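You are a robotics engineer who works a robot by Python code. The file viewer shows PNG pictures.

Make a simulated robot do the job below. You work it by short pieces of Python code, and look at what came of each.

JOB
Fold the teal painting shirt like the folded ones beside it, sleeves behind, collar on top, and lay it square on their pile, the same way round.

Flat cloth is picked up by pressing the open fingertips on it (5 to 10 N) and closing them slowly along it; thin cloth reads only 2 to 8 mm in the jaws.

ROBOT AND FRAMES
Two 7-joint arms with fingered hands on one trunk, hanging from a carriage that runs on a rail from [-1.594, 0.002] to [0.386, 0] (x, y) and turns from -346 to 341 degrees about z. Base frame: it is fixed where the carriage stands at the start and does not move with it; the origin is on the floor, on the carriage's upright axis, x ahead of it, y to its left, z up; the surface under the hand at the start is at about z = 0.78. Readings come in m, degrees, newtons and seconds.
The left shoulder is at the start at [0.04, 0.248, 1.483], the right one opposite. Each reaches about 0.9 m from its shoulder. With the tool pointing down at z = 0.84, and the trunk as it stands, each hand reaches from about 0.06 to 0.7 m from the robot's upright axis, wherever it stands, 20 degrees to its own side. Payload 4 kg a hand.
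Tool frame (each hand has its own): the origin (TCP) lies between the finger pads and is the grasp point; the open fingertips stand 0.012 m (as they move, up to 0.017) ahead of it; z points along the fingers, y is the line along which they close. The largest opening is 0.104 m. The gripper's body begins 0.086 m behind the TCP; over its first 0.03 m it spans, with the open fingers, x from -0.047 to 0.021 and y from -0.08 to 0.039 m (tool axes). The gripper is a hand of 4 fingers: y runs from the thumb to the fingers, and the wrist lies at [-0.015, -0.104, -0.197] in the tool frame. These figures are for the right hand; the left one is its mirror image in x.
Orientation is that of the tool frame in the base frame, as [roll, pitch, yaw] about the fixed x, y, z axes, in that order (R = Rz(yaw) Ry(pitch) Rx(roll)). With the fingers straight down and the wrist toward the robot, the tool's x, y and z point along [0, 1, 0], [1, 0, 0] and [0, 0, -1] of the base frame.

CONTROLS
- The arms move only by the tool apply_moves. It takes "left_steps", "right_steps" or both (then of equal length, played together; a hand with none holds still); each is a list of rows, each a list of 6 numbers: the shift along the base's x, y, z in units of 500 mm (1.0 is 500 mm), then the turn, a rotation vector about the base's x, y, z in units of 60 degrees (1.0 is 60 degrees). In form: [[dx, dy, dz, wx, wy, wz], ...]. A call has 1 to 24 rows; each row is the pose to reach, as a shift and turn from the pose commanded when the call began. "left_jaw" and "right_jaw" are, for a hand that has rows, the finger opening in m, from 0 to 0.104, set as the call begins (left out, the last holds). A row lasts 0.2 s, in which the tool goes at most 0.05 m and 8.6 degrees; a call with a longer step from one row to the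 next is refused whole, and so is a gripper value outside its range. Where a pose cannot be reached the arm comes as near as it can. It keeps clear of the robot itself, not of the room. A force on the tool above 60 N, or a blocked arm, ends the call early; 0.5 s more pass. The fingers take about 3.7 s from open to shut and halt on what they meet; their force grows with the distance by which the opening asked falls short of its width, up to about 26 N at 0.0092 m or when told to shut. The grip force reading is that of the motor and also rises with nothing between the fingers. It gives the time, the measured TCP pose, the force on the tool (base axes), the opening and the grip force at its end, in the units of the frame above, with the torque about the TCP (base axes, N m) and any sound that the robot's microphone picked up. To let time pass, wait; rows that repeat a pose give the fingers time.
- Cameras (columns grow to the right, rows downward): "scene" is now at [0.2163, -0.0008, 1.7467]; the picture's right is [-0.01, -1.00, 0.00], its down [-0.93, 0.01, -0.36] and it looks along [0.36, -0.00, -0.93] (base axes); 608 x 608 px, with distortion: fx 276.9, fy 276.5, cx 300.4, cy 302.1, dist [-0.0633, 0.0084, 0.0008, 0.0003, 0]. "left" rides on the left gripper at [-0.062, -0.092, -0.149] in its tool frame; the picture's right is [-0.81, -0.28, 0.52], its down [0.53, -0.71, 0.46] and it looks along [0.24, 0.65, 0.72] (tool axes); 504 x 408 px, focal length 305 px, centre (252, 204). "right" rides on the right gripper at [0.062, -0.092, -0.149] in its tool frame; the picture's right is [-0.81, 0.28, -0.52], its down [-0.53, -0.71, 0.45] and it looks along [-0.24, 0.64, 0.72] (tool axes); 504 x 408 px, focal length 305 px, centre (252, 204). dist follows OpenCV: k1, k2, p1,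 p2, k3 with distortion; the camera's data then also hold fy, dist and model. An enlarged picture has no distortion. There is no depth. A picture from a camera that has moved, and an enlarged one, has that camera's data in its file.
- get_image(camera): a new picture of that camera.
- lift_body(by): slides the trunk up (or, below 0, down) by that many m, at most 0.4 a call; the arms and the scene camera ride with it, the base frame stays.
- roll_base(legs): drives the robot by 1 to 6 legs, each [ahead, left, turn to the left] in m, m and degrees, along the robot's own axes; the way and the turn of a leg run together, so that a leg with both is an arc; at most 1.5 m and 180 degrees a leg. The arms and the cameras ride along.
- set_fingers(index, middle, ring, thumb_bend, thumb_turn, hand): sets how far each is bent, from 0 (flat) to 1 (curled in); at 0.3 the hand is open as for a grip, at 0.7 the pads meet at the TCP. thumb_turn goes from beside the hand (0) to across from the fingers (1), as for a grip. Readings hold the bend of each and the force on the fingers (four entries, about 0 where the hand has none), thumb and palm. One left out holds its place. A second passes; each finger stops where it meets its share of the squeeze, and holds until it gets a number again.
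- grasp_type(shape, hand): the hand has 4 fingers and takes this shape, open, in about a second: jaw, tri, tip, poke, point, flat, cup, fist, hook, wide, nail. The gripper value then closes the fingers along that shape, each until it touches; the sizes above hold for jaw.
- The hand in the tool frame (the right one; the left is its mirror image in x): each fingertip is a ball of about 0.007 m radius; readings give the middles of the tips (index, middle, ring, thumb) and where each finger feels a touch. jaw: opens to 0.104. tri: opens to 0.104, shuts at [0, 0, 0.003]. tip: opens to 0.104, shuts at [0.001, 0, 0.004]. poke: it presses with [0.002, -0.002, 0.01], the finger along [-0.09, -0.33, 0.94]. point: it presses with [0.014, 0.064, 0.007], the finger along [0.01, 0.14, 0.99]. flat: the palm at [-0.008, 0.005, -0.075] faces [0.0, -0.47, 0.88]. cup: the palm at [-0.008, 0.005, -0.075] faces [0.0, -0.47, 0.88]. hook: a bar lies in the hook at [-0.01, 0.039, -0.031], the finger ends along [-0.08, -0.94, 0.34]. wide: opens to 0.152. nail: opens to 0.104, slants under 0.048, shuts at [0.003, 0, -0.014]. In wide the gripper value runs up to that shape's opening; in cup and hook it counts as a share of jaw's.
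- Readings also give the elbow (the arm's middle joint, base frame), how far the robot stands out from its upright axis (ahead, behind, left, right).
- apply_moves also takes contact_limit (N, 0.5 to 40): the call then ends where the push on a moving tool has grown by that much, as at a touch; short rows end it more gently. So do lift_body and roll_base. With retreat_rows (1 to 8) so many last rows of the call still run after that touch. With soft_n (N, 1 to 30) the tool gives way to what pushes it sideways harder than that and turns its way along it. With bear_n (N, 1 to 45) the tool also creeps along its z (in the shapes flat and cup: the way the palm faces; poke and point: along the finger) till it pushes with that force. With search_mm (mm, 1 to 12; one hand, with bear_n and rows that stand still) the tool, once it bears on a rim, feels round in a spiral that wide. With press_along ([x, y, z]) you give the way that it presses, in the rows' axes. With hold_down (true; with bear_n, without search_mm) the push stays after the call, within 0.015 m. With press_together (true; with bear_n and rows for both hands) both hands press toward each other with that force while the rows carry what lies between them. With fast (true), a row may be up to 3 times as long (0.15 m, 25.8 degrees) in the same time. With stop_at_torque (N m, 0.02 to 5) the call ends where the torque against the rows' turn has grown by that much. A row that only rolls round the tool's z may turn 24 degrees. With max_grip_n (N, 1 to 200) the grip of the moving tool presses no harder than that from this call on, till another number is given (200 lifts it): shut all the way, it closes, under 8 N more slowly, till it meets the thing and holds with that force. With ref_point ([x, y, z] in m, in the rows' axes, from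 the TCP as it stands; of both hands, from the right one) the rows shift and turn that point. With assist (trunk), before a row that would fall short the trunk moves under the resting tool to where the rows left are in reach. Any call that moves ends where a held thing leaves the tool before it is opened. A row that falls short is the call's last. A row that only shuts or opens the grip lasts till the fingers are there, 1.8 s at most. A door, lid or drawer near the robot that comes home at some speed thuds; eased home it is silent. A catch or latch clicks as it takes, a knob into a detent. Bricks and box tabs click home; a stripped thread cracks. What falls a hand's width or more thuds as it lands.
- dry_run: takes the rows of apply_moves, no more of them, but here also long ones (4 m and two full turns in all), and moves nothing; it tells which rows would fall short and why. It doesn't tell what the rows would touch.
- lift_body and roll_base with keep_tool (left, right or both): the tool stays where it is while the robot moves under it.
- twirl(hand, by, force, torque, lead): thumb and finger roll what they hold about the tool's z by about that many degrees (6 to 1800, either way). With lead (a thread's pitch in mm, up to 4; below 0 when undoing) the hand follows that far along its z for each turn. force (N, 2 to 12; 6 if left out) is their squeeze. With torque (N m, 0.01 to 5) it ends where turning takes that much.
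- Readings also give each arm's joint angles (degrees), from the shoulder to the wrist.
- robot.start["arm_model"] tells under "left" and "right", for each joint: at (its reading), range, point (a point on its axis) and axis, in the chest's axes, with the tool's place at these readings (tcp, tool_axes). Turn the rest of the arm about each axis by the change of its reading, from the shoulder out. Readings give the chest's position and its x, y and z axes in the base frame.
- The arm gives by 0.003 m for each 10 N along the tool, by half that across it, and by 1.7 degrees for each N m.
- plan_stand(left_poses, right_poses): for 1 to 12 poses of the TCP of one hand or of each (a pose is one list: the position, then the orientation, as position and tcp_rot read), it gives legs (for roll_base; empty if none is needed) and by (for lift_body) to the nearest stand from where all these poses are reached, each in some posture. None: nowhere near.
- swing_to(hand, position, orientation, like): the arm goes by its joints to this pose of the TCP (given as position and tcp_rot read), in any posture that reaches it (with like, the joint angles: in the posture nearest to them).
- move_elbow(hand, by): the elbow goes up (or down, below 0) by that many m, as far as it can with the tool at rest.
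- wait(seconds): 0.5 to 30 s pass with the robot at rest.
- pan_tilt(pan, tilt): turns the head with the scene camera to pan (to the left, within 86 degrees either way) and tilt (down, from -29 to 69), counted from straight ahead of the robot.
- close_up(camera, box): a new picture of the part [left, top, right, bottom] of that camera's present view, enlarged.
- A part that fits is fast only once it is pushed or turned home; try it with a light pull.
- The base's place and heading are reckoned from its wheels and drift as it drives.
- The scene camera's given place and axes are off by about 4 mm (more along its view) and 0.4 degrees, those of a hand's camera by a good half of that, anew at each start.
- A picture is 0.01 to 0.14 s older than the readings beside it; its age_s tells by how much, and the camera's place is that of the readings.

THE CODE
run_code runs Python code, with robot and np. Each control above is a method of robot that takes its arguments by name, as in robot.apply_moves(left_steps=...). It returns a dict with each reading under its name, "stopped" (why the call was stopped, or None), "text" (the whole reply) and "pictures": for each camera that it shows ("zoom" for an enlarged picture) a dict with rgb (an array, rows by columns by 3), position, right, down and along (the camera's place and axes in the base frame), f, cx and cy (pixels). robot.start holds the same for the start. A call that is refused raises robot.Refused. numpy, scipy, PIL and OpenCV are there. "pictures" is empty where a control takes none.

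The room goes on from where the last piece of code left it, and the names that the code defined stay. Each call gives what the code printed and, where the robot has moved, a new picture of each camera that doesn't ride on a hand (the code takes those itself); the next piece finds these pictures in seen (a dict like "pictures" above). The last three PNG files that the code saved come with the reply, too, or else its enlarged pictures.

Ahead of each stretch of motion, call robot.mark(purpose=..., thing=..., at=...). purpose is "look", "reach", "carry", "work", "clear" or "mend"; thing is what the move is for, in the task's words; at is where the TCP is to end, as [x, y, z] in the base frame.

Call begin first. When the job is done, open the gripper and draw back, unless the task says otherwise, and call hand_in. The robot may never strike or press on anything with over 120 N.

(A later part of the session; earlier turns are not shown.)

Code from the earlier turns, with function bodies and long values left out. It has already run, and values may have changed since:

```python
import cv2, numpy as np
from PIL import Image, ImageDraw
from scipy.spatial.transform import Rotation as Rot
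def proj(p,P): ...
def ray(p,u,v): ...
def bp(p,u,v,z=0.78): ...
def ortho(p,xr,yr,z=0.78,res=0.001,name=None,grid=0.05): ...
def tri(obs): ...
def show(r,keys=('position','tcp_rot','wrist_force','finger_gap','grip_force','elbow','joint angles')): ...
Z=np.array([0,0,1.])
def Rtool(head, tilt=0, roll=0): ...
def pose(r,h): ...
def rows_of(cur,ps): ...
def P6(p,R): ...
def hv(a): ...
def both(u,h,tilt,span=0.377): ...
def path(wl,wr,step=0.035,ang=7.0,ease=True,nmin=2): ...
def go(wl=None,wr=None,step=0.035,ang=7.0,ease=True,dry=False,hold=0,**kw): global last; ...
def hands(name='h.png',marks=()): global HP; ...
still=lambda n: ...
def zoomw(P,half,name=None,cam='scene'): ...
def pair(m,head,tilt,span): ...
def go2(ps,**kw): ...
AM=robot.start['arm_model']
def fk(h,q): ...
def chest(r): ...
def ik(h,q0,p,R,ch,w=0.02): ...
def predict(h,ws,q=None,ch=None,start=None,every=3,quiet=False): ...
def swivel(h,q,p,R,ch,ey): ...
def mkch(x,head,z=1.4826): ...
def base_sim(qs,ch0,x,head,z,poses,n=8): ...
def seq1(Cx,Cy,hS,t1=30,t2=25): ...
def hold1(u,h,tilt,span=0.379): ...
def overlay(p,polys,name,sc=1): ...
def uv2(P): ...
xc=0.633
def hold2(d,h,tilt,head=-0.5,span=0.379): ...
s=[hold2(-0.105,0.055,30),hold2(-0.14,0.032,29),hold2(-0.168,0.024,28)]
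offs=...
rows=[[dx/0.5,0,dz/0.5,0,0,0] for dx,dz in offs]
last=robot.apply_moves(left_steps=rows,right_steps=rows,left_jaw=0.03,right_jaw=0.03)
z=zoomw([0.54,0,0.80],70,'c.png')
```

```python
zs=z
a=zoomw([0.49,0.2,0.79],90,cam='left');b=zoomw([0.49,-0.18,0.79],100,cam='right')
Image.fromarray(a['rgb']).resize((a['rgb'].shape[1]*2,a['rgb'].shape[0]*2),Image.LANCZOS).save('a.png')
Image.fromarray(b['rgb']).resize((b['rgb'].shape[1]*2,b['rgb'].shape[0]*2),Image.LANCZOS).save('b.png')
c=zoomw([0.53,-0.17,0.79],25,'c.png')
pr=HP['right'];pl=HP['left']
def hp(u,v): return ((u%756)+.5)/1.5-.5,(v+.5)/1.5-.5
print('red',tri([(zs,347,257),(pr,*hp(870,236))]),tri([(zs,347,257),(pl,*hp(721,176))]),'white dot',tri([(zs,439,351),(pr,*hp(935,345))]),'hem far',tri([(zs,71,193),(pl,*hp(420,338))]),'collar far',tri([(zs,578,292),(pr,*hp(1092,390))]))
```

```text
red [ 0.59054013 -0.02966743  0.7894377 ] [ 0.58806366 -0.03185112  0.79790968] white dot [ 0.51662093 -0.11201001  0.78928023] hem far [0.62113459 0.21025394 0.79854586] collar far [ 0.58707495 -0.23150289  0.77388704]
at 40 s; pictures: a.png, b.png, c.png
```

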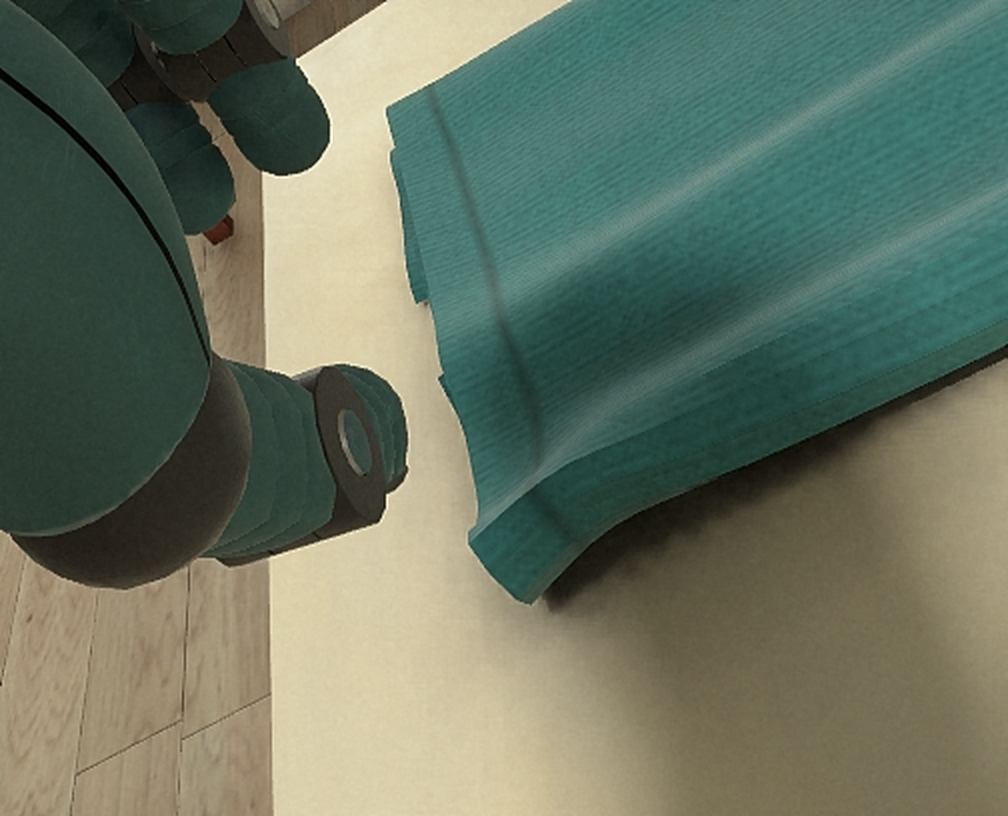

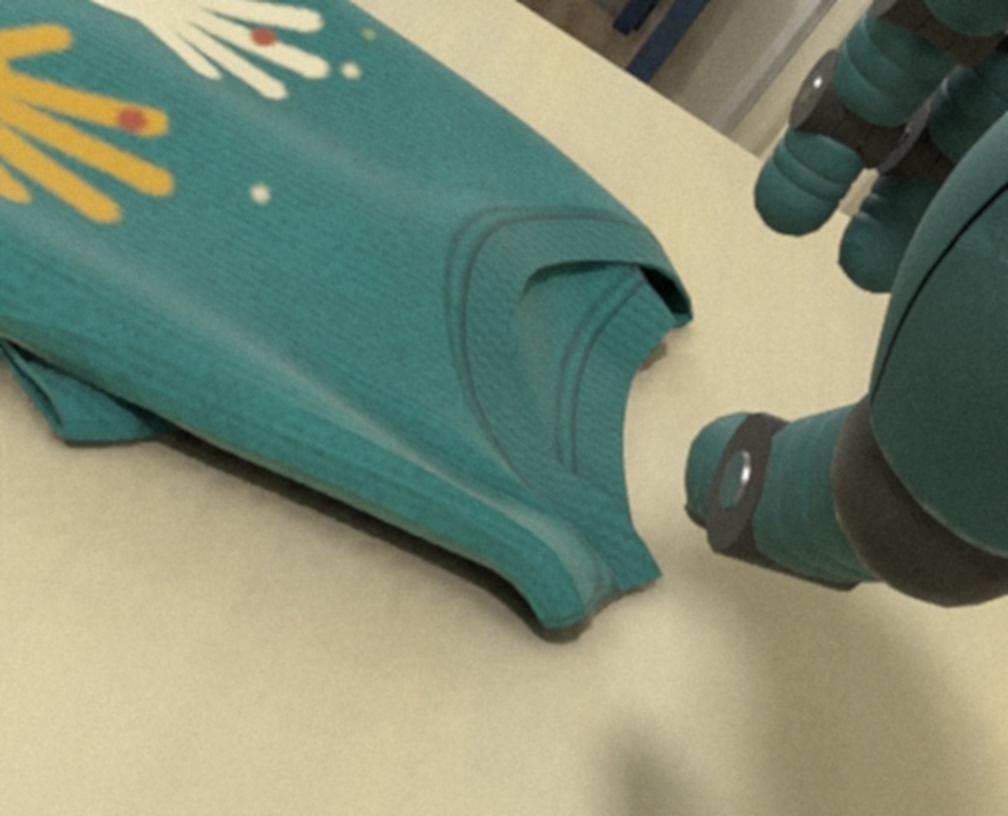

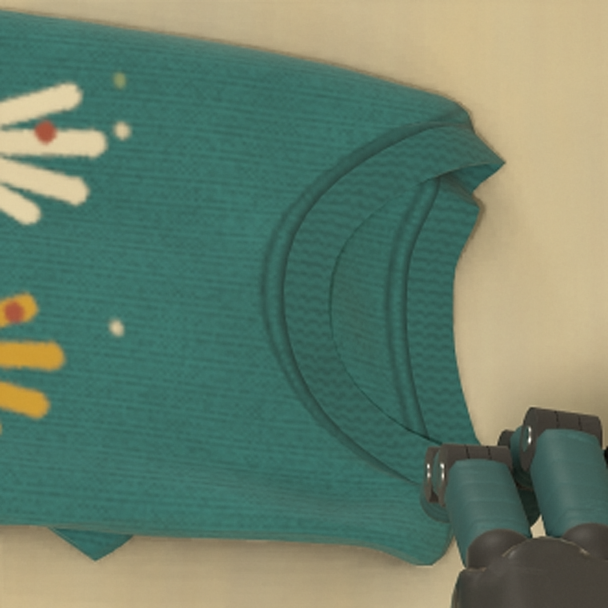

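```python
def face(m,head,tl,tr,span):
    # hands on a line of heading `head` (left far, right near); tilt>0 leans both wrists to the hem side
    u=hv(head);m=np.array(m,float)
    return (m+u*span/2,Rtool(head-90,tl)),(m-u*span/2,Rtool(head+90,-tr))
PC=np.array([-0.047,-0.009,0.0]);UP=hv(18.5);VP=hv(-71.5)
def sim(bx,bh,px,ph,ey=None,zz=1.483,verbose=False):
    out={}
    for i,h in enumerate(('left','right')):
        q=np.array(last[h+'_joint angles'],float);ch=chest(last);st=pose(last,h)
        dx=bx-ch[0][0]
        hov=face([0.532-dx,0,0.88],0,0,0,0.126)[i]
        q,ym1,e1=predict(h,[hov],q=q,ch=ch,start=st,quiet=True)
        ch=mkch(bx,bh,zz);st=face([0.532,0,0.88],0,0,0,0.126)[i]
        q,ym2,e2=predict(h,[face([0.532,0,0.795],0,0,0,0.126)[i]],q=q,ch=ch,start=st,quiet=not verbose);q1=q
        if ey and h=='right':q=swivel(h,q,*face([0.532,0,0.795],0,0,0,0.126)[i],ch,ey)[0]
        st=face([0.532,0,0.795],0,0,0,0.126)[i]
        q,ym3,e3=predict(h,[face([0.532,0,1.06],0,0,0,0.126)[i]],q=q,ch=ch,start=st,quiet=not verbose)
        ch=mkch(px,ph,zz);Rz=Rot.from_euler('z',ph-bh,degrees=True)
        p,R=face([0.532,0,1.06],0,0,0,0.126)[i];st=(Rz.apply(p-[bx,0,0])+[px,0,0],Rz*R)
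        q,ym4,e4=predict(h,[face(PC+0.11*VP+1.05*Z,18.5,0,0,0.126)[i],face(PC-0.0*VP+0.97*Z,18.5,10,10,0.126)[i],face(PC-0.09*VP+0.845*Z,18.5,20,20,0.126)[i]],q=q,ch=ch,start=st,quiet=not verbose)
        print(h,'elbow min y',ym1,ym2,ym3,ym4,'err',e1,e2,e3,e4,q1.round(0),q.round(0))
for a in [(0.13,6.8,-0.45,6.8),(0.13,6.8,-0.45,6.8,-0.25),(0.16,6.8,-0.42,15,-0.25)]:
    print(a);sim(*a)
sim(0.13,6.8,-0.45,6.8,verbose=True)
```

```text
(0.13, 6.8, -0.45, 6.8)
left elbow min y 0.238 0.182 0.22 0.279 err 0.0 0.0126 0.0 0.0 [  39.  -12.  -59.   10.   89.  -45. -104.] [  18.   19.  -47.   58.  103.  -43. -100.]
right elbow min y -0.456 -0.324 -0.366 -0.478 err 0.0 0.0 0.0 0.0002 [  55.   19. -131.   72.   30.    1.   28.] [  65.    3. -134.   77.   73.  -27.  -12.]
(0.13, 6.8, -0.45, 6.8, -0.25)
left elbow min y 0.238 0.182 0.22 0.279 err 0.0 0.0126 0.0 0.0 [  39.  -12.  -59.   10.   89.  -45. -104.] [  18.   19.  -47.   58.  103.  -43. -100.]
right elbow min y -0.456 -0.324 -0.328 -0.477 err 0.0 0.0 0.0076 0.0003 [  55.   19. -131.   72.   30.    1.   28.] [  66.    3. -135.   77.   73.  -26.  -12.]
(0.16, 6.8, -0.42, 15, -0.25)
left elbow min y 0.238 0.21 0.262 0.273 err 0.0 0.0001 0.0 0.0 [ 35.  -7. -63.  23.  86. -44. -97.] [  20.   15.  -51.   56.   99.  -45. -100.]
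right elbow min y -0.458 -0.345 -0.324 -0.485 err 0.0 0.0 0.0 0.0001 [  51.   23. -125.   76.   29.   -3.   22.] [  58.   16. -124.   87.   52.  -35.    1.]
[0.595 0.    0.795] elbow [0.359 0.182 1.252] wr [0.598 0.074 0.958] [  39.  -12.  -59.   10.   89.  -45. -104.] 0.0126
[0.595 0.    0.894] elbow [0.346 0.291 1.233] wr [0.61  0.071 1.048] [ 38.   8. -68.  55.  77. -51. -70.] 0.0
[0.595 0.    0.994] elbow [0.353 0.339 1.252] wr [0.61  0.071 1.147] [ 42.  16. -67.  76.  74. -59. -54.] 0.0
[0.595 0.    1.06 ] elbow [0.363 0.356 1.269] wr [0.61  0.071 1.213] [ 45.  19. -66.  85.  74. -64. -46.] 0.0
[ 0.048 -0.093  1.05 ] elbow [-0.199  0.279  1.265] wr [ 0.04  -0.021  1.204] [ 46.   5. -68.  74.  57. -56. -23.] 0.0
[ 0.025 -0.024  0.999] elbow [-0.25   0.347  1.236] wr [0.01  0.065 1.143] [ 37.  18. -66.  82.  63. -46. -34.] 0.0
[0.001 0.046 0.929] elbow [-0.303  0.381  1.217] wr [-0.018  0.151  1.061] [ 27.  25. -60.  78.  82. -37. -61.] 0.0
[-0.016  0.096  0.845] elbow [-0.332  0.35   1.191] wr [-0.04   0.214  0.965] [  18.   19.  -47.   58.  103.  -43. -100.] 0.0
left elbow min y 0.238 0.182 0.22 0.279 err 0.0 0.0126 0.0 0.0 [  39.  -12.  -59.   10.   89.  -45. -104.] [  18.   19.  -47.   58.  103.  -43. -100.]
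[0.469 0.    0.795] elbow [ 0.454 -0.296  1.287] wr [ 0.484 -0.071  0.948] [  55.   19. -131.   72.   30.    1.   28.] 0.0
[0.469 0.    0.894] elbow [ 0.482 -0.34   1.355] wr [ 0.484 -0.071  1.048] [  68.   28. -132.   95.   31.   -8.   30.] 0.0
[0.469 0.    0.994] elbow [ 0.498 -0.361  1.433] wr [ 0.484 -0.071  1.147] [  84.   32. -135.  112.   38.  -14.   31.] 0.0
[0.469 0.    1.06 ] elbow [ 0.5   -0.366  1.494] wr [ 0.484 -0.071  1.213] [  97.   33. -138.  121.   44.  -14.   32.] 0.0
[-0.075 -0.121  1.055] elbow [-0.154 -0.475  1.466] wr [-0.044 -0.188  1.208] [  91.   57. -131.  115.  113.  -28.  -65.] 0.0
[-0.083 -0.101  1.025] elbow [-0.12  -0.435  1.461] wr [-0.049 -0.153  1.184] [  90.   47. -133.  112.  107.  -26.  -60.] 0.0
[-0.111 -0.015  0.955] elbow [-0.07  -0.317  1.421] wr [-0.085 -0.048  1.119] [  82.   24. -135.  103.   79.  -21.  -21.] 0.0
[-0.13   0.041  0.875] elbow [-0.082 -0.231  1.353] wr [-0.109  0.026  1.043] [  70.    8. -134.   85.   72.  -26.  -11.] 0.0
[-0.135  0.056  0.845] elbow [-0.096 -0.203  1.329] wr [-0.116  0.047  1.013] [  65.    3. -134.   77.   73.  -27.  -12.] 0.0
right elbow min y -0.456 -0.324 -0.366 -0.478 err 0.0 0.0 0.0 0.0002 [  55.   19. -131.   72.   30.    1.   28.] [  65.    3. -134.   77.   73.  -27.  -12.]
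at 40 s; pictures: none, as the robot has not moved
```

```python
def postures(h,p,R,ch,ey,n=25,seed=0):
    rng=np.random.default_rng(seed);rg=np.array(AM[h]['range']);res=[]
    for k in range(n):
        q=rng.uniform(rg[:,0],rg[:,1]);q[:4]=[0,10,-20,90]
        q,e=swivel(h,q,p,R,ch,ey)
        t,Rm,pts=fk(h,q)
        if np.linalg.norm(ch[0]+ch[1]@t-p)<1e-3 and Rot.from_matrix(ch[1]@Rm@R.as_matrix().T).magnitude()<0.01 and abs(e[1]-ey)<0.01 and not any(np.abs(q-r[0]).max()<3 for r in res):res.append((q,e))
    return res
bx=0.17;ch=mkch(bx,6.8)
for ey in (-0.30,-0.25,-0.21):
    st=face([0.532,0,0.795],0,0,0,0.126)[1]
    for q,e in postures('right',*st,ch,ey):
        print('ey',ey,q.round(0),e.round(3))
        q2,ym,er=predict('right',[face([0.532,0,1.06],0,0,0,0.126)[1]],q=q,ch=ch,start=st,every=20)
        for px,ph in ((-0.42,6.8),(-0.42,18.5),(-0.42,-5)):
            ch2=mkch(px,ph);Rz=Rot.from_euler('z',ph-6.8,degrees=True)
            p,R=face([0.532,0,1.06],0,0,0,0.126)[1];st2=(Rz.apply(p-[bx,0,0])+[px,0,0],Rz*R)
            r=predict('right',[face(PC+0.10*VP+1.04*Z,18.5,0,0,0.126)[1],face(PC-0.0*VP+0.97*Z,18.5,10,10,0.126)[1],face(PC-0.09*VP+0.845*Z,18.5,20,20,0.126)[1]],q=q2,ch=ch2,start=st2,quiet=True)
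            print('    ',px,ph,r[0].round(0),r[1:])
```

```text
ey -0.3 [  -5.   13.  -35.   78. -132.   47.  108.] [ 0.244 -0.3    1.162]
[0.469 0.    1.06 ] elbow [ 0.239 -0.344  1.173] wr [ 0.484 -0.071  1.213] [  -7.   21.  -31.  126. -140.   81.  138.] 0.0
     -0.42 6.8 [   4.    6.  -50.   81. -159.   70.  123.] (np.float64(-0.411), np.float64(0.0))
     -0.42 18.5 [  -4.   10.  -40.   89. -161.   69.  127.] (np.float64(-0.438), np.float64(0.0))
     -0.42 -5 [  10.   -1.  -58.   73. -157.   70.  118.] (np.float64(-0.38), np.float64(0.0))
ey -0.3 [ -5.  13. -35.  78.  48. -47. -72.] [ 0.244 -0.3    1.162]
[0.469 0.    1.06 ] elbow [ 0.239 -0.344  1.173] wr [ 0.484 -0.071  1.213] [ -7.  21. -31. 126.  40. -81. -42.] 0.0
     -0.42 6.8 [  4.   6. -50.  81.  21. -70. -57.] (np.float64(-0.411), np.float64(0.0))
     -0.42 18.5 [ -4.  10. -40.  89.  19. -69. -53.] (np.float64(-0.438), np.float64(0.0))
     -0.42 -5 [ 10.  -1. -58.  73.  23. -70. -62.] (np.float64(-0.38), np.float64(0.0))
ey -0.3 [  55.   20. -134.   78.  -39.   -6.   97.] [ 0.492 -0.3    1.286]
[0.469 0.    1.06 ] elbow [ 0.552 -0.323  1.526] wr [ 0.484 -0.071  1.213] [ 103.   24. -147.  126.    3.  -16.   80.] 0.0
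     -0.42 6.8 [  59.    8. -126.   81.   61.  -34.   -8.] (np.float64(-0.479), np.float64(0.0002))
     -0.42 18.5 [  57.   20. -122.   89.   49.  -35.    4.] (np.float64(-0.474), np.float64(0.0001))
     -0.42 -5 [  61.   -5. -131.   73.   75.  -32.  -22.] (np.float64(-0.485), np.float64(0.0001))
ey -0.25 [ -11.    3.  -20.   78. -141.   55.   97.] [ 0.209 -0.25   1.158]
[0.469 0.    1.06 ] elbow [ 0.184 -0.264  1.162] wr [ 0.484 -0.071  1.213] [ -15.    5.  -21.  126. -149.   91.  124.] 0.0
     -0.42 6.8 [  -1.    1.  -43.   81. -164.   72.  117.] (np.float64(-0.333), np.float64(0.0))
     -0.42 18.5 [  -7.    7.  -36.   89. -164.   70.  122.] (np.float64(-0.351), np.float64(0.0))
     -0.42 -5 [   4.   -5.  -49.   73. -164.   72.  112.] (np.float64(-0.31), np.float64(0.0))
ey -0.25 [-11.   3. -20.  78.  39. -55. -83.] [ 0.209 -0.25   1.158]
[0.469 0.    1.06 ] elbow [ 0.184 -0.264  1.162] wr [ 0.484 -0.071  1.213] [-15.   5. -21. 126.  31. -91. -56.] 0.0
     -0.42 6.8 [ -3.  -2. -38.  81.  12. -73. -67.] (np.float64(-0.333), np.float64(0.0))
     -0.42 18.5 [-10.   1. -29.  89.  11. -72. -64.] (np.float64(-0.351), np.float64(0.0))
     -0.42 -5 [  3.  -6. -47.  73.  14. -73. -70.] (np.float64(-0.31), np.float64(0.0))
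ey -0.25 [  62.   12. -147.   78.  -63.  -13.  133.] [ 0.513 -0.26   1.307]
[0.469 0.    1.06 ] elbow [ 0.552 -0.323  1.526] wr [ 0.484 -0.071  1.213] [ 103.   24. -147.  126.    3.  -16.   80.] 0.0
     -0.42 6.8 [  59.    8. -126.   81.   61.  -34.   -8.] (np.float64(-0.479), np.float64(0.0002))
     -0.42 18.5 [  57.   20. -122.   89.   49.  -35.    4.] (np.float64(-0.474), np.float64(0.0001))
     -0.42 -5 [  61.   -5. -131.   73.   75.  -32.  -22.] (np.float64(-0.485), np.float64(0.0001))
ey -0.21 [ -13.   -6.  -10.   78. -147.   60.   90.] [ 0.193 -0.21   1.162]
[0.469 0.    1.06 ] elbow [ 0.156 -0.202  1.17 ] wr [ 0.484 -0.071  1.213] [ -19.   -7.  -16.  126. -157.   96.  114.] 0.0
     -0.42 6.8 [  -1.    1.  -43.   81. -164.   72.  117.] (np.float64(-0.272), np.float64(0.0))
     -0.42 18.5 [  -7.    7.  -36.   89. -164.   70.  122.] (np.float64(-0.285), np.float64(0.0))
     -0.42 -5 [   4.   -5.  -49.   73. -164.   72.  112.] (np.float64(-0.256), np.float64(0.0))
ey -0.21 [-13.  -6. -10.  78.  33. -60. -90.] [ 0.193 -0.21   1.162]
[0.469 0.    1.06 ] elbow [ 0.156 -0.202  1.17 ] wr [ 0.484 -0.071  1.213] [-19.  -7. -16. 126.  23. -96. -66.] 0.0
     -0.42 6.8 [ -7.  -8. -30.  81.   6. -74. -74.] (np.float64(-0.272), np.float64(0.0))
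     -0.42 18.5 [-14.  -7. -21.  89.   5. -73. -72.] (np.float64(-0.285), np.float64(0.0))
     -0.42 -5 [ -2. -11. -39.  73.   7. -74. -77.] (np.float64(-0.256), np.float64(0.0))
at 40 s; pictures: none, as the robot has not moved
```

```python
bx=0.19;ch=mkch(bx,6.8)
hovR=face([0.532,0,0.875],0,0,0,0.126)[1]
qT,e=swivel('right',np.array([-11,3,-20,85,39,-55,-83.]),*hovR,ch,-0.245);print(qT.round(1),e)
qa=np.array(last['right_joint angles'])
for s_ in np.linspace(0,1,11):
    t,Rm,pts=fk('right',qa+(qT-qa)*s_);Rw=ch[1]@Rm;tw=ch[0]+ch[1]@t
    print(round(s_,1),tw.round(3),'z',Rw[:,2].round(2),'y',Rw[:,1].round(2),'elb',(ch[0]+ch[1]@pts[3]).round(3),'cam',(tw+Rw@[0.062,-0.092,-0.149]).round(3))
p,R=pose(last,'left');st=(p+[bx-0.0245,0,0],R)
print(predict('left',[face([0.532,0,0.86],0,0,0,0.126)[0],face([0.532,0,0.795],0,0,0,0.126)[0],face([0.532,0,1.06],0,0,0,0.126)[0]],ch=ch,start=st))
```

```text
[-20.1   0.4 -17.   98.6  31.1 -67.1 -77.1] [ 0.17476588 -0.245       1.16779674]
0.0 [ 0.583 -0.191  0.886] z [ 0.47 -0.01 -0.88] y [ 0.88 -0.    0.47] elb [ 0.131 -0.339  1.199] cam [ 0.432 -0.128  0.973]
0.1 [ 0.583 -0.202  0.877] z [ 0.41 -0.13 -0.9 ] y [0.91 0.02 0.41] elb [ 0.135 -0.329  1.194] cam [ 0.44  -0.124  0.966]
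0.2 [ 0.576 -0.208  0.865] z [ 0.31 -0.23 -0.92] y [0.95 0.06 0.3 ] elb [ 0.139 -0.32   1.19 ] cam [ 0.443 -0.119  0.96 ]
0.3 [ 0.563 -0.207  0.852] z [ 0.19 -0.3  -0.93] y [0.98 0.12 0.16] elb [ 0.143 -0.311  1.186] cam [ 0.44  -0.114  0.956]
0.4 [ 0.547 -0.197  0.84 ] z [ 0.07 -0.35 -0.93] y [ 0.98  0.21 -0.  ] elb [ 0.147 -0.302  1.183] cam [ 0.434 -0.107  0.957]
0.5 [ 0.529 -0.179  0.831] z [-0.02 -0.37 -0.93] y [ 0.93  0.33 -0.15] elb [ 0.151 -0.292  1.179] cam [ 0.424 -0.1    0.963]
0.6 [ 0.512 -0.153  0.827] z [-0.09 -0.37 -0.92] y [ 0.83  0.49 -0.27] elb [ 0.155 -0.283  1.176] cam [ 0.414 -0.094  0.974]
0.7 [ 0.496 -0.122  0.829] z [-0.11 -0.34 -0.93] y [ 0.68  0.66 -0.32] elb [ 0.16  -0.274  1.174] cam [ 0.406 -0.09   0.988]
0.8 [ 0.484 -0.084  0.837] z [-0.1  -0.28 -0.96] y [ 0.48  0.83 -0.29] elb [ 0.165 -0.264  1.171] cam [ 0.401 -0.089  1.003]
0.9 [ 0.475 -0.043  0.852] z [-0.06 -0.17 -0.98] y [ 0.24  0.95 -0.18] elb [ 0.17  -0.255  1.169] cam [ 0.401 -0.091  1.016]
1.0 [ 0.469 -0.     0.875] z [-0.  0. -1.] y [ 0.  1. -0.] elb [ 0.175 -0.245  1.168] cam [ 0.407 -0.092  1.024]
[0.59  0.118 0.885] elbow [0.119 0.271 1.168] wr [0.475 0.167 1.   ] [-19.   7. -22.  92.   6. -12. -12.] 0.0
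[0.592 0.062 0.882] elbow [0.19  0.33  1.167] wr [0.509 0.134 1.011] [ -4.  18. -40.  89.  19. -22. -17.] 0.0
[0.594 0.023 0.876] elbow [0.277 0.352 1.182] wr [0.55  0.105 1.017] [ 13.  21. -57.  82.  42. -29. -33.] 0.0
[0.595 0.002 0.866] elbow [0.338 0.328 1.197] wr [0.591 0.081 1.017] [ 25.  15. -64.  71.  63. -42. -57.] 0.0
[0.595 0.    0.8  ] elbow [0.367 0.257 1.202] wr [0.61  0.071 0.954] [ 28.   2. -62.  43.  75. -45. -83.] 0.0
[0.595 0.    0.814] elbow [0.364 0.271 1.201] wr [0.61  0.071 0.968] [ 28.   5. -63.  49.  73. -46. -79.] 0.0
[0.595 0.    0.917] elbow [0.36  0.334 1.211] wr [0.61  0.071 1.07 ] [ 29.  16. -64.  76.  65. -54. -58.] 0.0
[0.595 0.    1.06 ] elbow [0.379 0.371 1.238] wr [0.61  0.071 1.213] [ 35.  22. -61.  98.  65. -68. -41.] 0.0
(array([ 35.27152348,  22.1303559 , -60.65094166,  98.0691677 ,
        64.59094614, -67.8763961 , -40.86733654]), np.float64(0.228), np.float64(0.0))
at 40 s; pictures: none, as the robot has not moved
```

```python
robot.mark(purpose='reach',thing='teal painting shirt',at=[0.469,0.0,0.80])
last=robot.roll_base(legs=[[0.165,0,0]]);show(last)
z=zoomw([0.53,0,0.79],70,'c.png');zs2=z;ortho(z,(0.38,0.70),(-0.3,0.3),z=0.792,res=0.0006,name='o.png')
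hovR=face([0.532,0,0.91],0,0,0,0.126)[1]
qT,e=swivel('right',qT,*hovR,chest(last),-0.245);print(qT.round(1),e)
last=robot.swing_to(hand='right',position=[float(x) for x in hovR[0]],orientation=P6(*hovR)[3:],like=[float(x) for x in qT]);show(last)
```

```text
t 42.2 stopped None base [0.1912, -0.0015, 6.7] out [0.46, 0.17, 0.31, 0.4] chest [0.1891, -0.0003, 1.4834]
  left {'position': [0.5868, 0.1895, 0.8859], 'tcp_rot': [151.7, -0.2, 89.5], 'wrist_force': [-0.1, 0.2, 0.0], 'finger_gap': 0.0313, 'grip_force': 0.1, 'elbow': [0.0912, 0.2101, 1.1779], 'joint angles': [-25.6, -4.3, -6.6, 91.4, 2.5, -1.2, -10.2]}
  right {'position': [0.5833, -0.1901, 0.8864], 'tcp_rot': [151.7, 0.2, 89.7], 'wrist_force': [0.2, 0.8, 0.5], 'finger_gap': 0.0325, 'grip_force': 0.0, 'elbow': [0.132, -0.3389, 1.1989], 'joint angles': [-31.2, 16.0, -16.8, 97.0, -85.0, -25.0, 102.0]}
[-21.5   0.2 -16.9 105.3  29.5 -71.8 -74.2] [ 0.16663108 -0.245       1.17077762]
t 46.2 stopped None base [0.1916, 0.001, 6.8] out [0.46, 0.14, 0.31, 0.32] chest [0.1896, -0.0002, 1.4837]
  left {'position': [0.5872, 0.1896, 0.8857], 'tcp_rot': [151.7, -0.3, 89.5], 'wrist_force': [-0.2, 0.4, -0.2], 'finger_gap': 0.0313, 'grip_force': 0.1, 'elbow': [0.0921, 0.2101, 1.1788], 'joint angles': [-25.5, -4.3, -6.6, 91.3, 2.5, -1.2, -10.1]}
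  right {'position': [0.4697, 0.0008, 0.9102], 'tcp_rot': [179.9, 0.2, 179.8], 'wrist_force': [-0.1, 0.0, -0.3], 'finger_gap': 0.0325, 'grip_force': 0.0, 'elbow': [0.1721, -0.2579, 1.17], 'joint angles': [-20.8, 2.7, -18.8, 105.4, 30.9, -70.2, -71.9]}
at 46 s; pictures: scene, c.png, o.png
```

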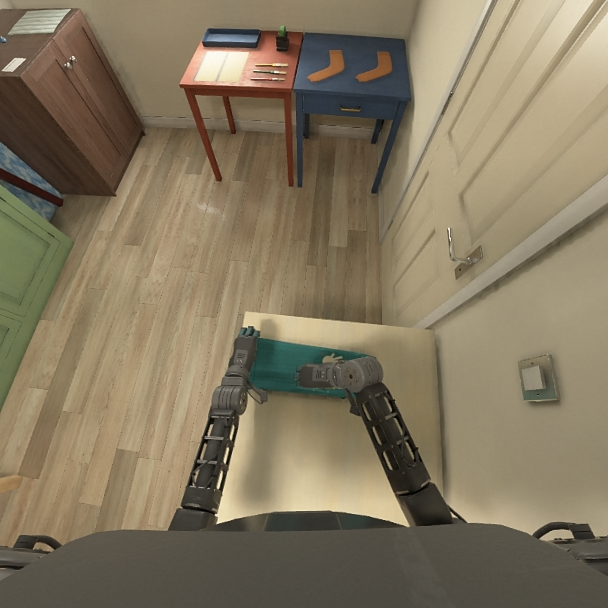

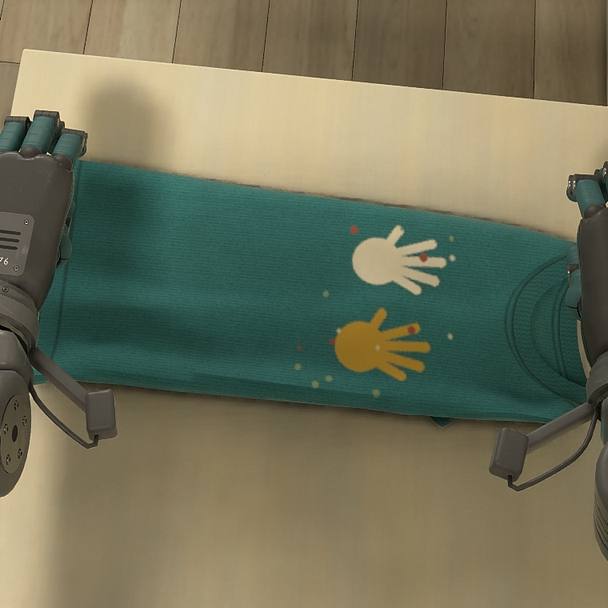

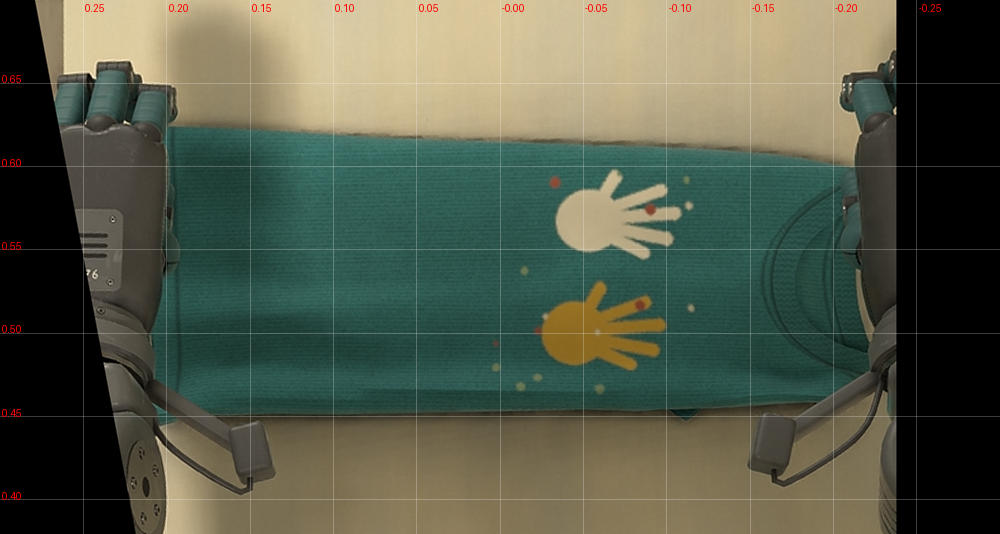

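```python
yF=0.0
hl,hr=face([0.533,yF,0.835],0,0,0,0.126)
wl=[(np.array([0.595,0.035,0.875]),Rtool(-75,4)),hl];wr=[(hr[0]+0.03*Z,hr[1]),hr]
print(go(wl,wr,dry=True))
robot.mark(purpose='reach',thing='teal painting shirt',at=[0.596,0.0,0.80])
go(wl,wr,left_jaw=0.05,right_jaw=0.05)
hands(marks=[[0.596,0,0.79],[0.47,0,0.79],[0.59,-0.032,0.795],[0.537,-0.014,0.79],[0.48,0.002,0.795]])
```

```text
every row is in reach
left fingertips at the last pose, as now bent (base frame): [[0.59, -0.022, 0.831], [0.607, -0.022, 0.831], [0.624, -0.022, 0.835], [0.595, 0.023, 0.832]]
right fingertips at the last pose, as now bent (base frame): [[0.463, 0.022, 0.831], [0.48, 0.021, 0.831], [0.496, 0.021, 0.834], [0.469, -0.024, 0.832]]
t 49.9 stopped None base [0.1916, 0.001, 6.8] out [0.49, 0.09, 0.35, 0.38] chest [0.1896, -0.0002, 1.4837]
  left {'position': [0.5955, 0.0002, 0.8348], 'tcp_rot': [180.0, 0.2, 0.1], 'wrist_force': [0.1, -0.1, 0.5], 'finger_gap': 0.049, 'grip_force': 0.1, 'elbow': [0.3891, 0.3009, 1.2229], 'joint angles': [35.8, 10.0, -79.8, 54.9, 84.5, -40.1, -71.4]}
  right {'position': [0.4697, -0.0007, 0.8344], 'tcp_rot': [-180.0, 0.1, -179.7], 'wrist_force': [0.2, 0.2, 0.2], 'finger_gap': 0.049, 'grip_force': 0.0, 'elbow': [0.226, -0.3038, 1.165], 'joint angles': [-12.0, 13.0, -30.5, 89.6, 41.1, -53.9, -69.2]}
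at 50 s; pictures: scene, h.png
```

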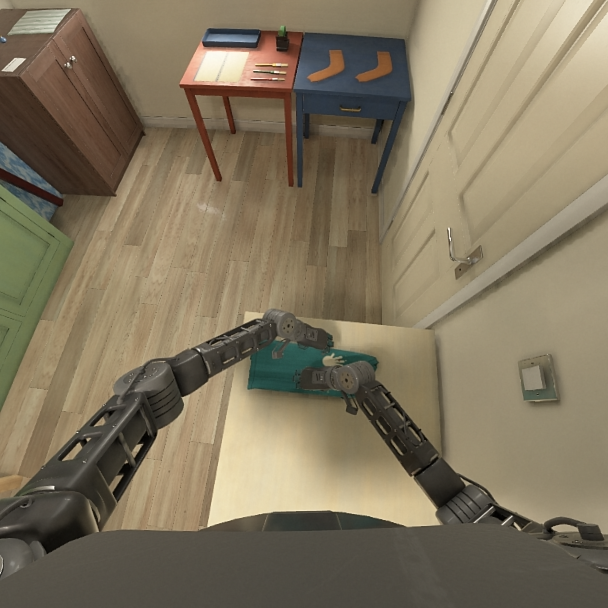

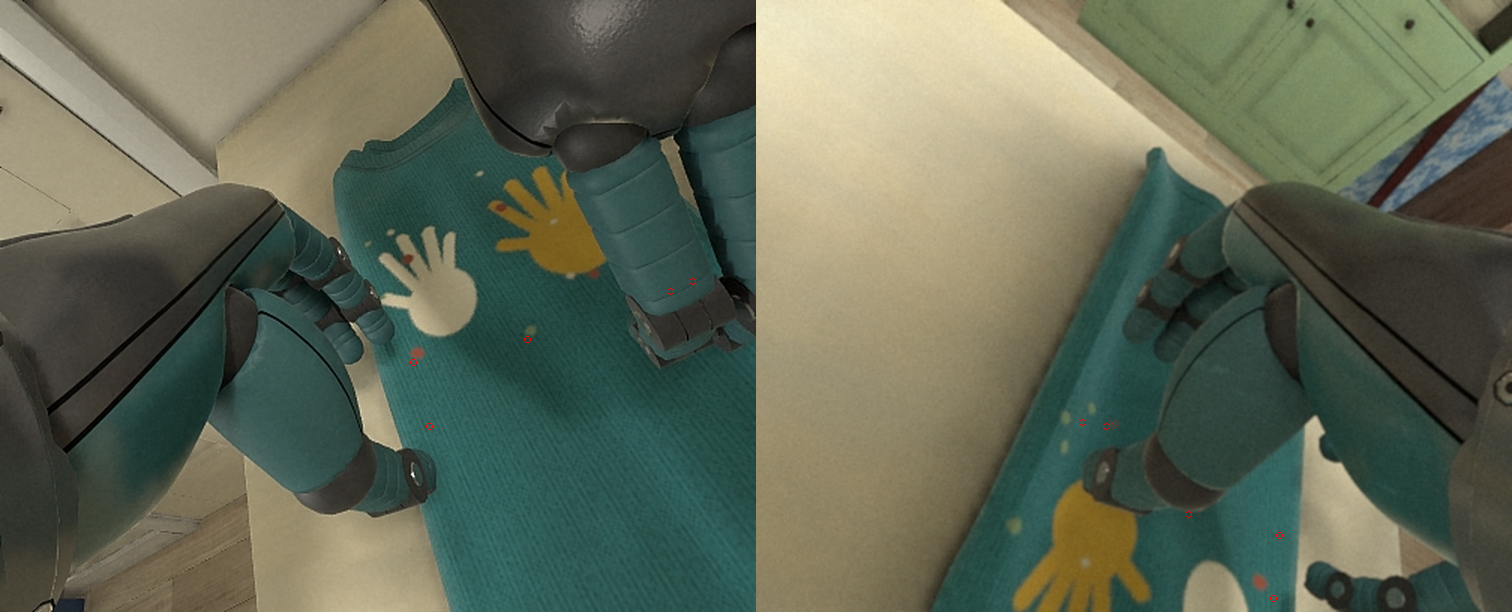

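```python
go([(np.array([0.595,-0.003,0.806]),Rtool(-90))],[(np.array([0.470,0.001,0.804]),Rtool(90))],step=0.012,ease=False)
last=robot.apply_moves(left_steps=still(4),right_steps=still(4),bear_n=8);show(last)
hands('a.png')
```

```text
t 50.9 stopped None base [0.1916, 0.001, 6.8] out [0.48, 0.09, 0.32, 0.38] chest [0.1898, 0.0001, 1.4835]
  left {'position': [0.5958, -0.0035, 0.8063], 'tcp_rot': [179.9, -0.2, 0.2], 'wrist_force': [-0.2, -0.1, -0.2], 'finger_gap': 0.049, 'grip_force': 0.1, 'elbow': [0.386, 0.271, 1.2168], 'joint angles': [33.9, 4.8, -77.5, 44.6, 87.5, -39.0, -80.2]}
  right {'position': [0.4703, 0.0012, 0.8049], 'tcp_rot': [-179.9, -0.2, -180.0], 'wrist_force': [-0.3, 0.2, 0.2], 'finger_gap': 0.049, 'grip_force': 0.1, 'elbow': [0.2392, -0.2981, 1.1631], 'joint angles': [-9.3, 12.3, -32.4, 82.3, 43.7, -49.6, -71.6]}
t 52.3 stopped None base [0.1916, 0.001, 6.8] out [0.48, 0.09, 0.31, 0.38] chest [0.1899, -0.0, 1.4837]
  left {'position': [0.5966, -0.0049, 0.7972], 'tcp_rot': [179.9, -0.2, 0.2], 'wrist_force': [-1.5, 0.8, 9.4], 'finger_gap': 0.0493, 'grip_force': 0.1, 'elbow': [0.3851, 0.2571, 1.2159], 'joint angles': [33.4, 2.4, -76.1, 39.8, 89.0, -39.2, -84.2]}
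  right {'position': [0.4707, 0.002, 0.7956], 'tcp_rot': [179.8, -0.3, 180.0], 'wrist_force': [-1.7, -1.4, 9.6], 'finger_gap': 0.0493, 'grip_force': 0.0, 'elbow': [0.2429, -0.294, 1.1619], 'joint angles': [-8.6, 11.8, -32.6, 79.7, 45.1, -48.3, -73.4]}
at 52 s; pictures: scene, a.png
```

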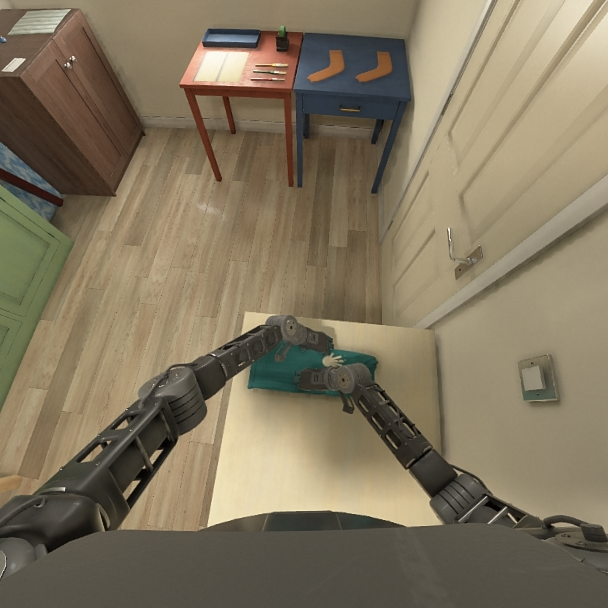

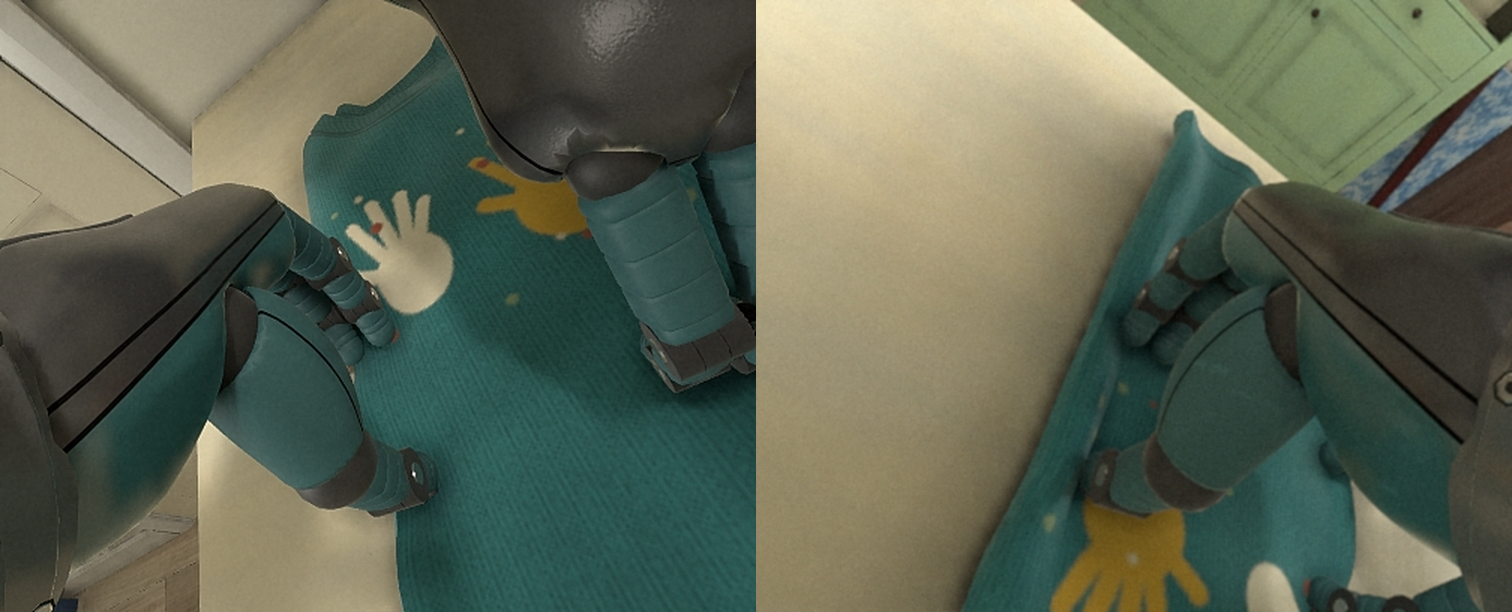

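```python
last=robot.apply_moves(left_steps=still(6),right_steps=still(6),bear_n=8,left_jaw=0,right_jaw=0);show(last)
print(last['left_fingertips'],last['right_fingertips'])
hands('a.png');z=zoomw([0.53,0,0.79],70,'c.png')
```

```text
t 56.0 stopped None base [0.1916, 0.001, 6.8] out [0.48, 0.09, 0.31, 0.38] chest [0.1901, -0.0001, 1.4836]
  left {'position': [0.5967, -0.0048, 0.7975], 'tcp_rot': [179.9, -0.2, 0.3], 'wrist_force': [-1.2, 0.3, 8.1], 'finger_gap': 0.0, 'grip_force': 26.0, 'elbow': [0.385, 0.2581, 1.216], 'joint angles': [33.3, 2.6, -76.1, 40.1, 88.8, -39.1, -84.0]}
  right {'position': [0.4727, 0.0018, 0.7961], 'tcp_rot': [180.0, -0.1, -180.0], 'wrist_force': [0.1, -1.8, 10.5], 'finger_gap': 0.0, 'grip_force': 25.9, 'elbow': [0.2442, -0.2941, 1.1619], 'joint angles': [-8.5, 11.8, -32.6, 79.8, 44.7, -48.3, -73.1]}
[[-0.0063, 0.0037, 0.004], [0.0111, 0.0017, 0.0048], [0.0274, 0.0003, 0.001], [0.0017, -0.014, 0.0028]] [[0.0066, 0.0039, 0.0037], [-0.0102, 0.0045, 0.0033], [-0.0282, 0.0028, 0.0008], [0.0003, -0.0154, 0.0041]]
at 56 s; pictures: scene, a.png, c.png
```

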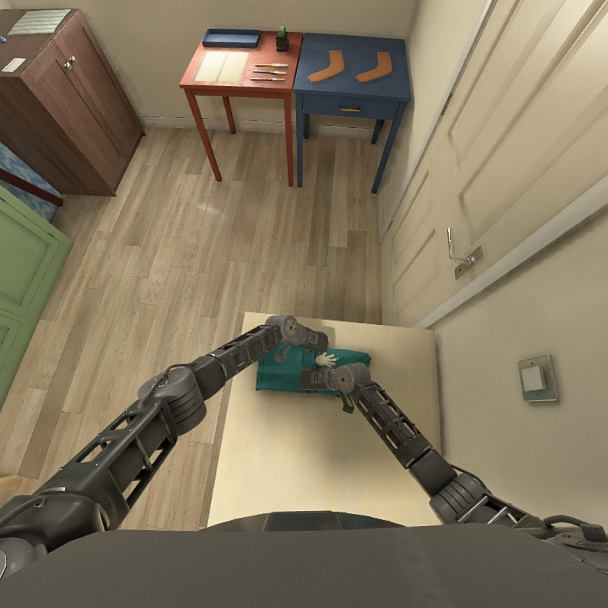

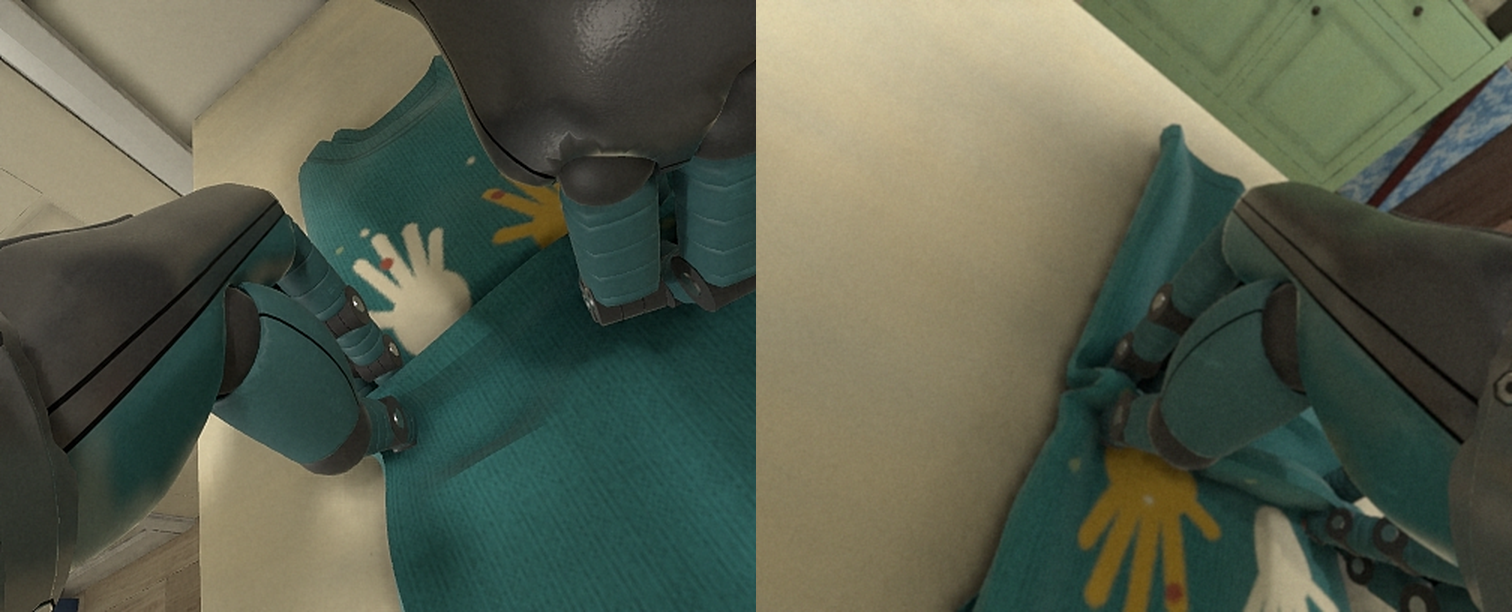

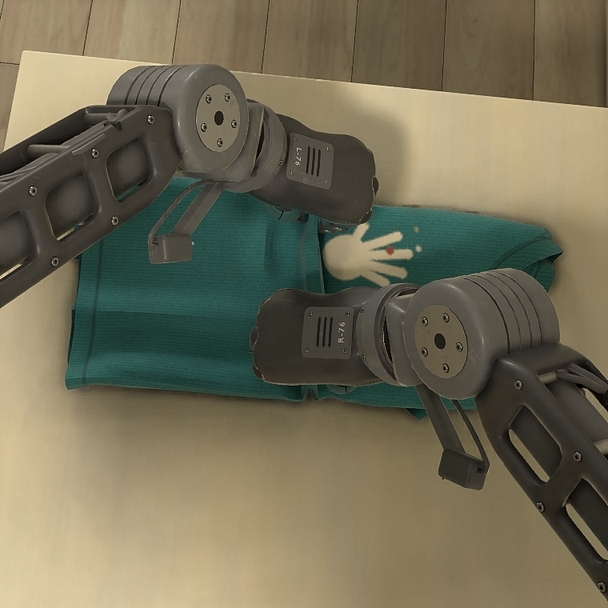

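```python
robot.mark(purpose='work',thing='teal painting shirt',at=[0.47,0.0,1.05])
def f2(m,head=0,t=0,span=0.127): return face(m,head,t,t,span)
go2([f2([0.534,-0.001,0.94])],step=0.022)
hands('a.png');z=zoomw([0.53,0,0.85],70,'c.png')
```

```text
t 58.3 stopped None base [0.1916, 0.001, 6.8] out [0.49, 0.09, 0.41, 0.41] chest [0.1897, -0.0, 1.4831]
  left {'position': [0.5959, 0.0009, 0.9369], 'tcp_rot': [-179.9, 0.0, -0.2], 'wrist_force': [-2.1, -0.9, -0.4], 'finger_gap': 0.0, 'grip_force': 26.5, 'elbow': [0.4002, 0.3619, 1.2511], 'joint angles': [41.6, 20.6, -80.5, 79.5, 75.6, -46.5, -50.8]}
  right {'position': [0.4679, -0.0024, 0.9366], 'tcp_rot': [-179.9, -0.2, -179.9], 'wrist_force': [1.7, 0.7, -0.5], 'finger_gap': 0.0, 'grip_force': 26.0, 'elbow': [0.217, -0.3339, 1.1729], 'joint angles': [-14.5, 18.3, -30.6, 110.4, 37.7, -65.6, -55.8]}
at 59 s; pictures: scene, a.png, c.png
```

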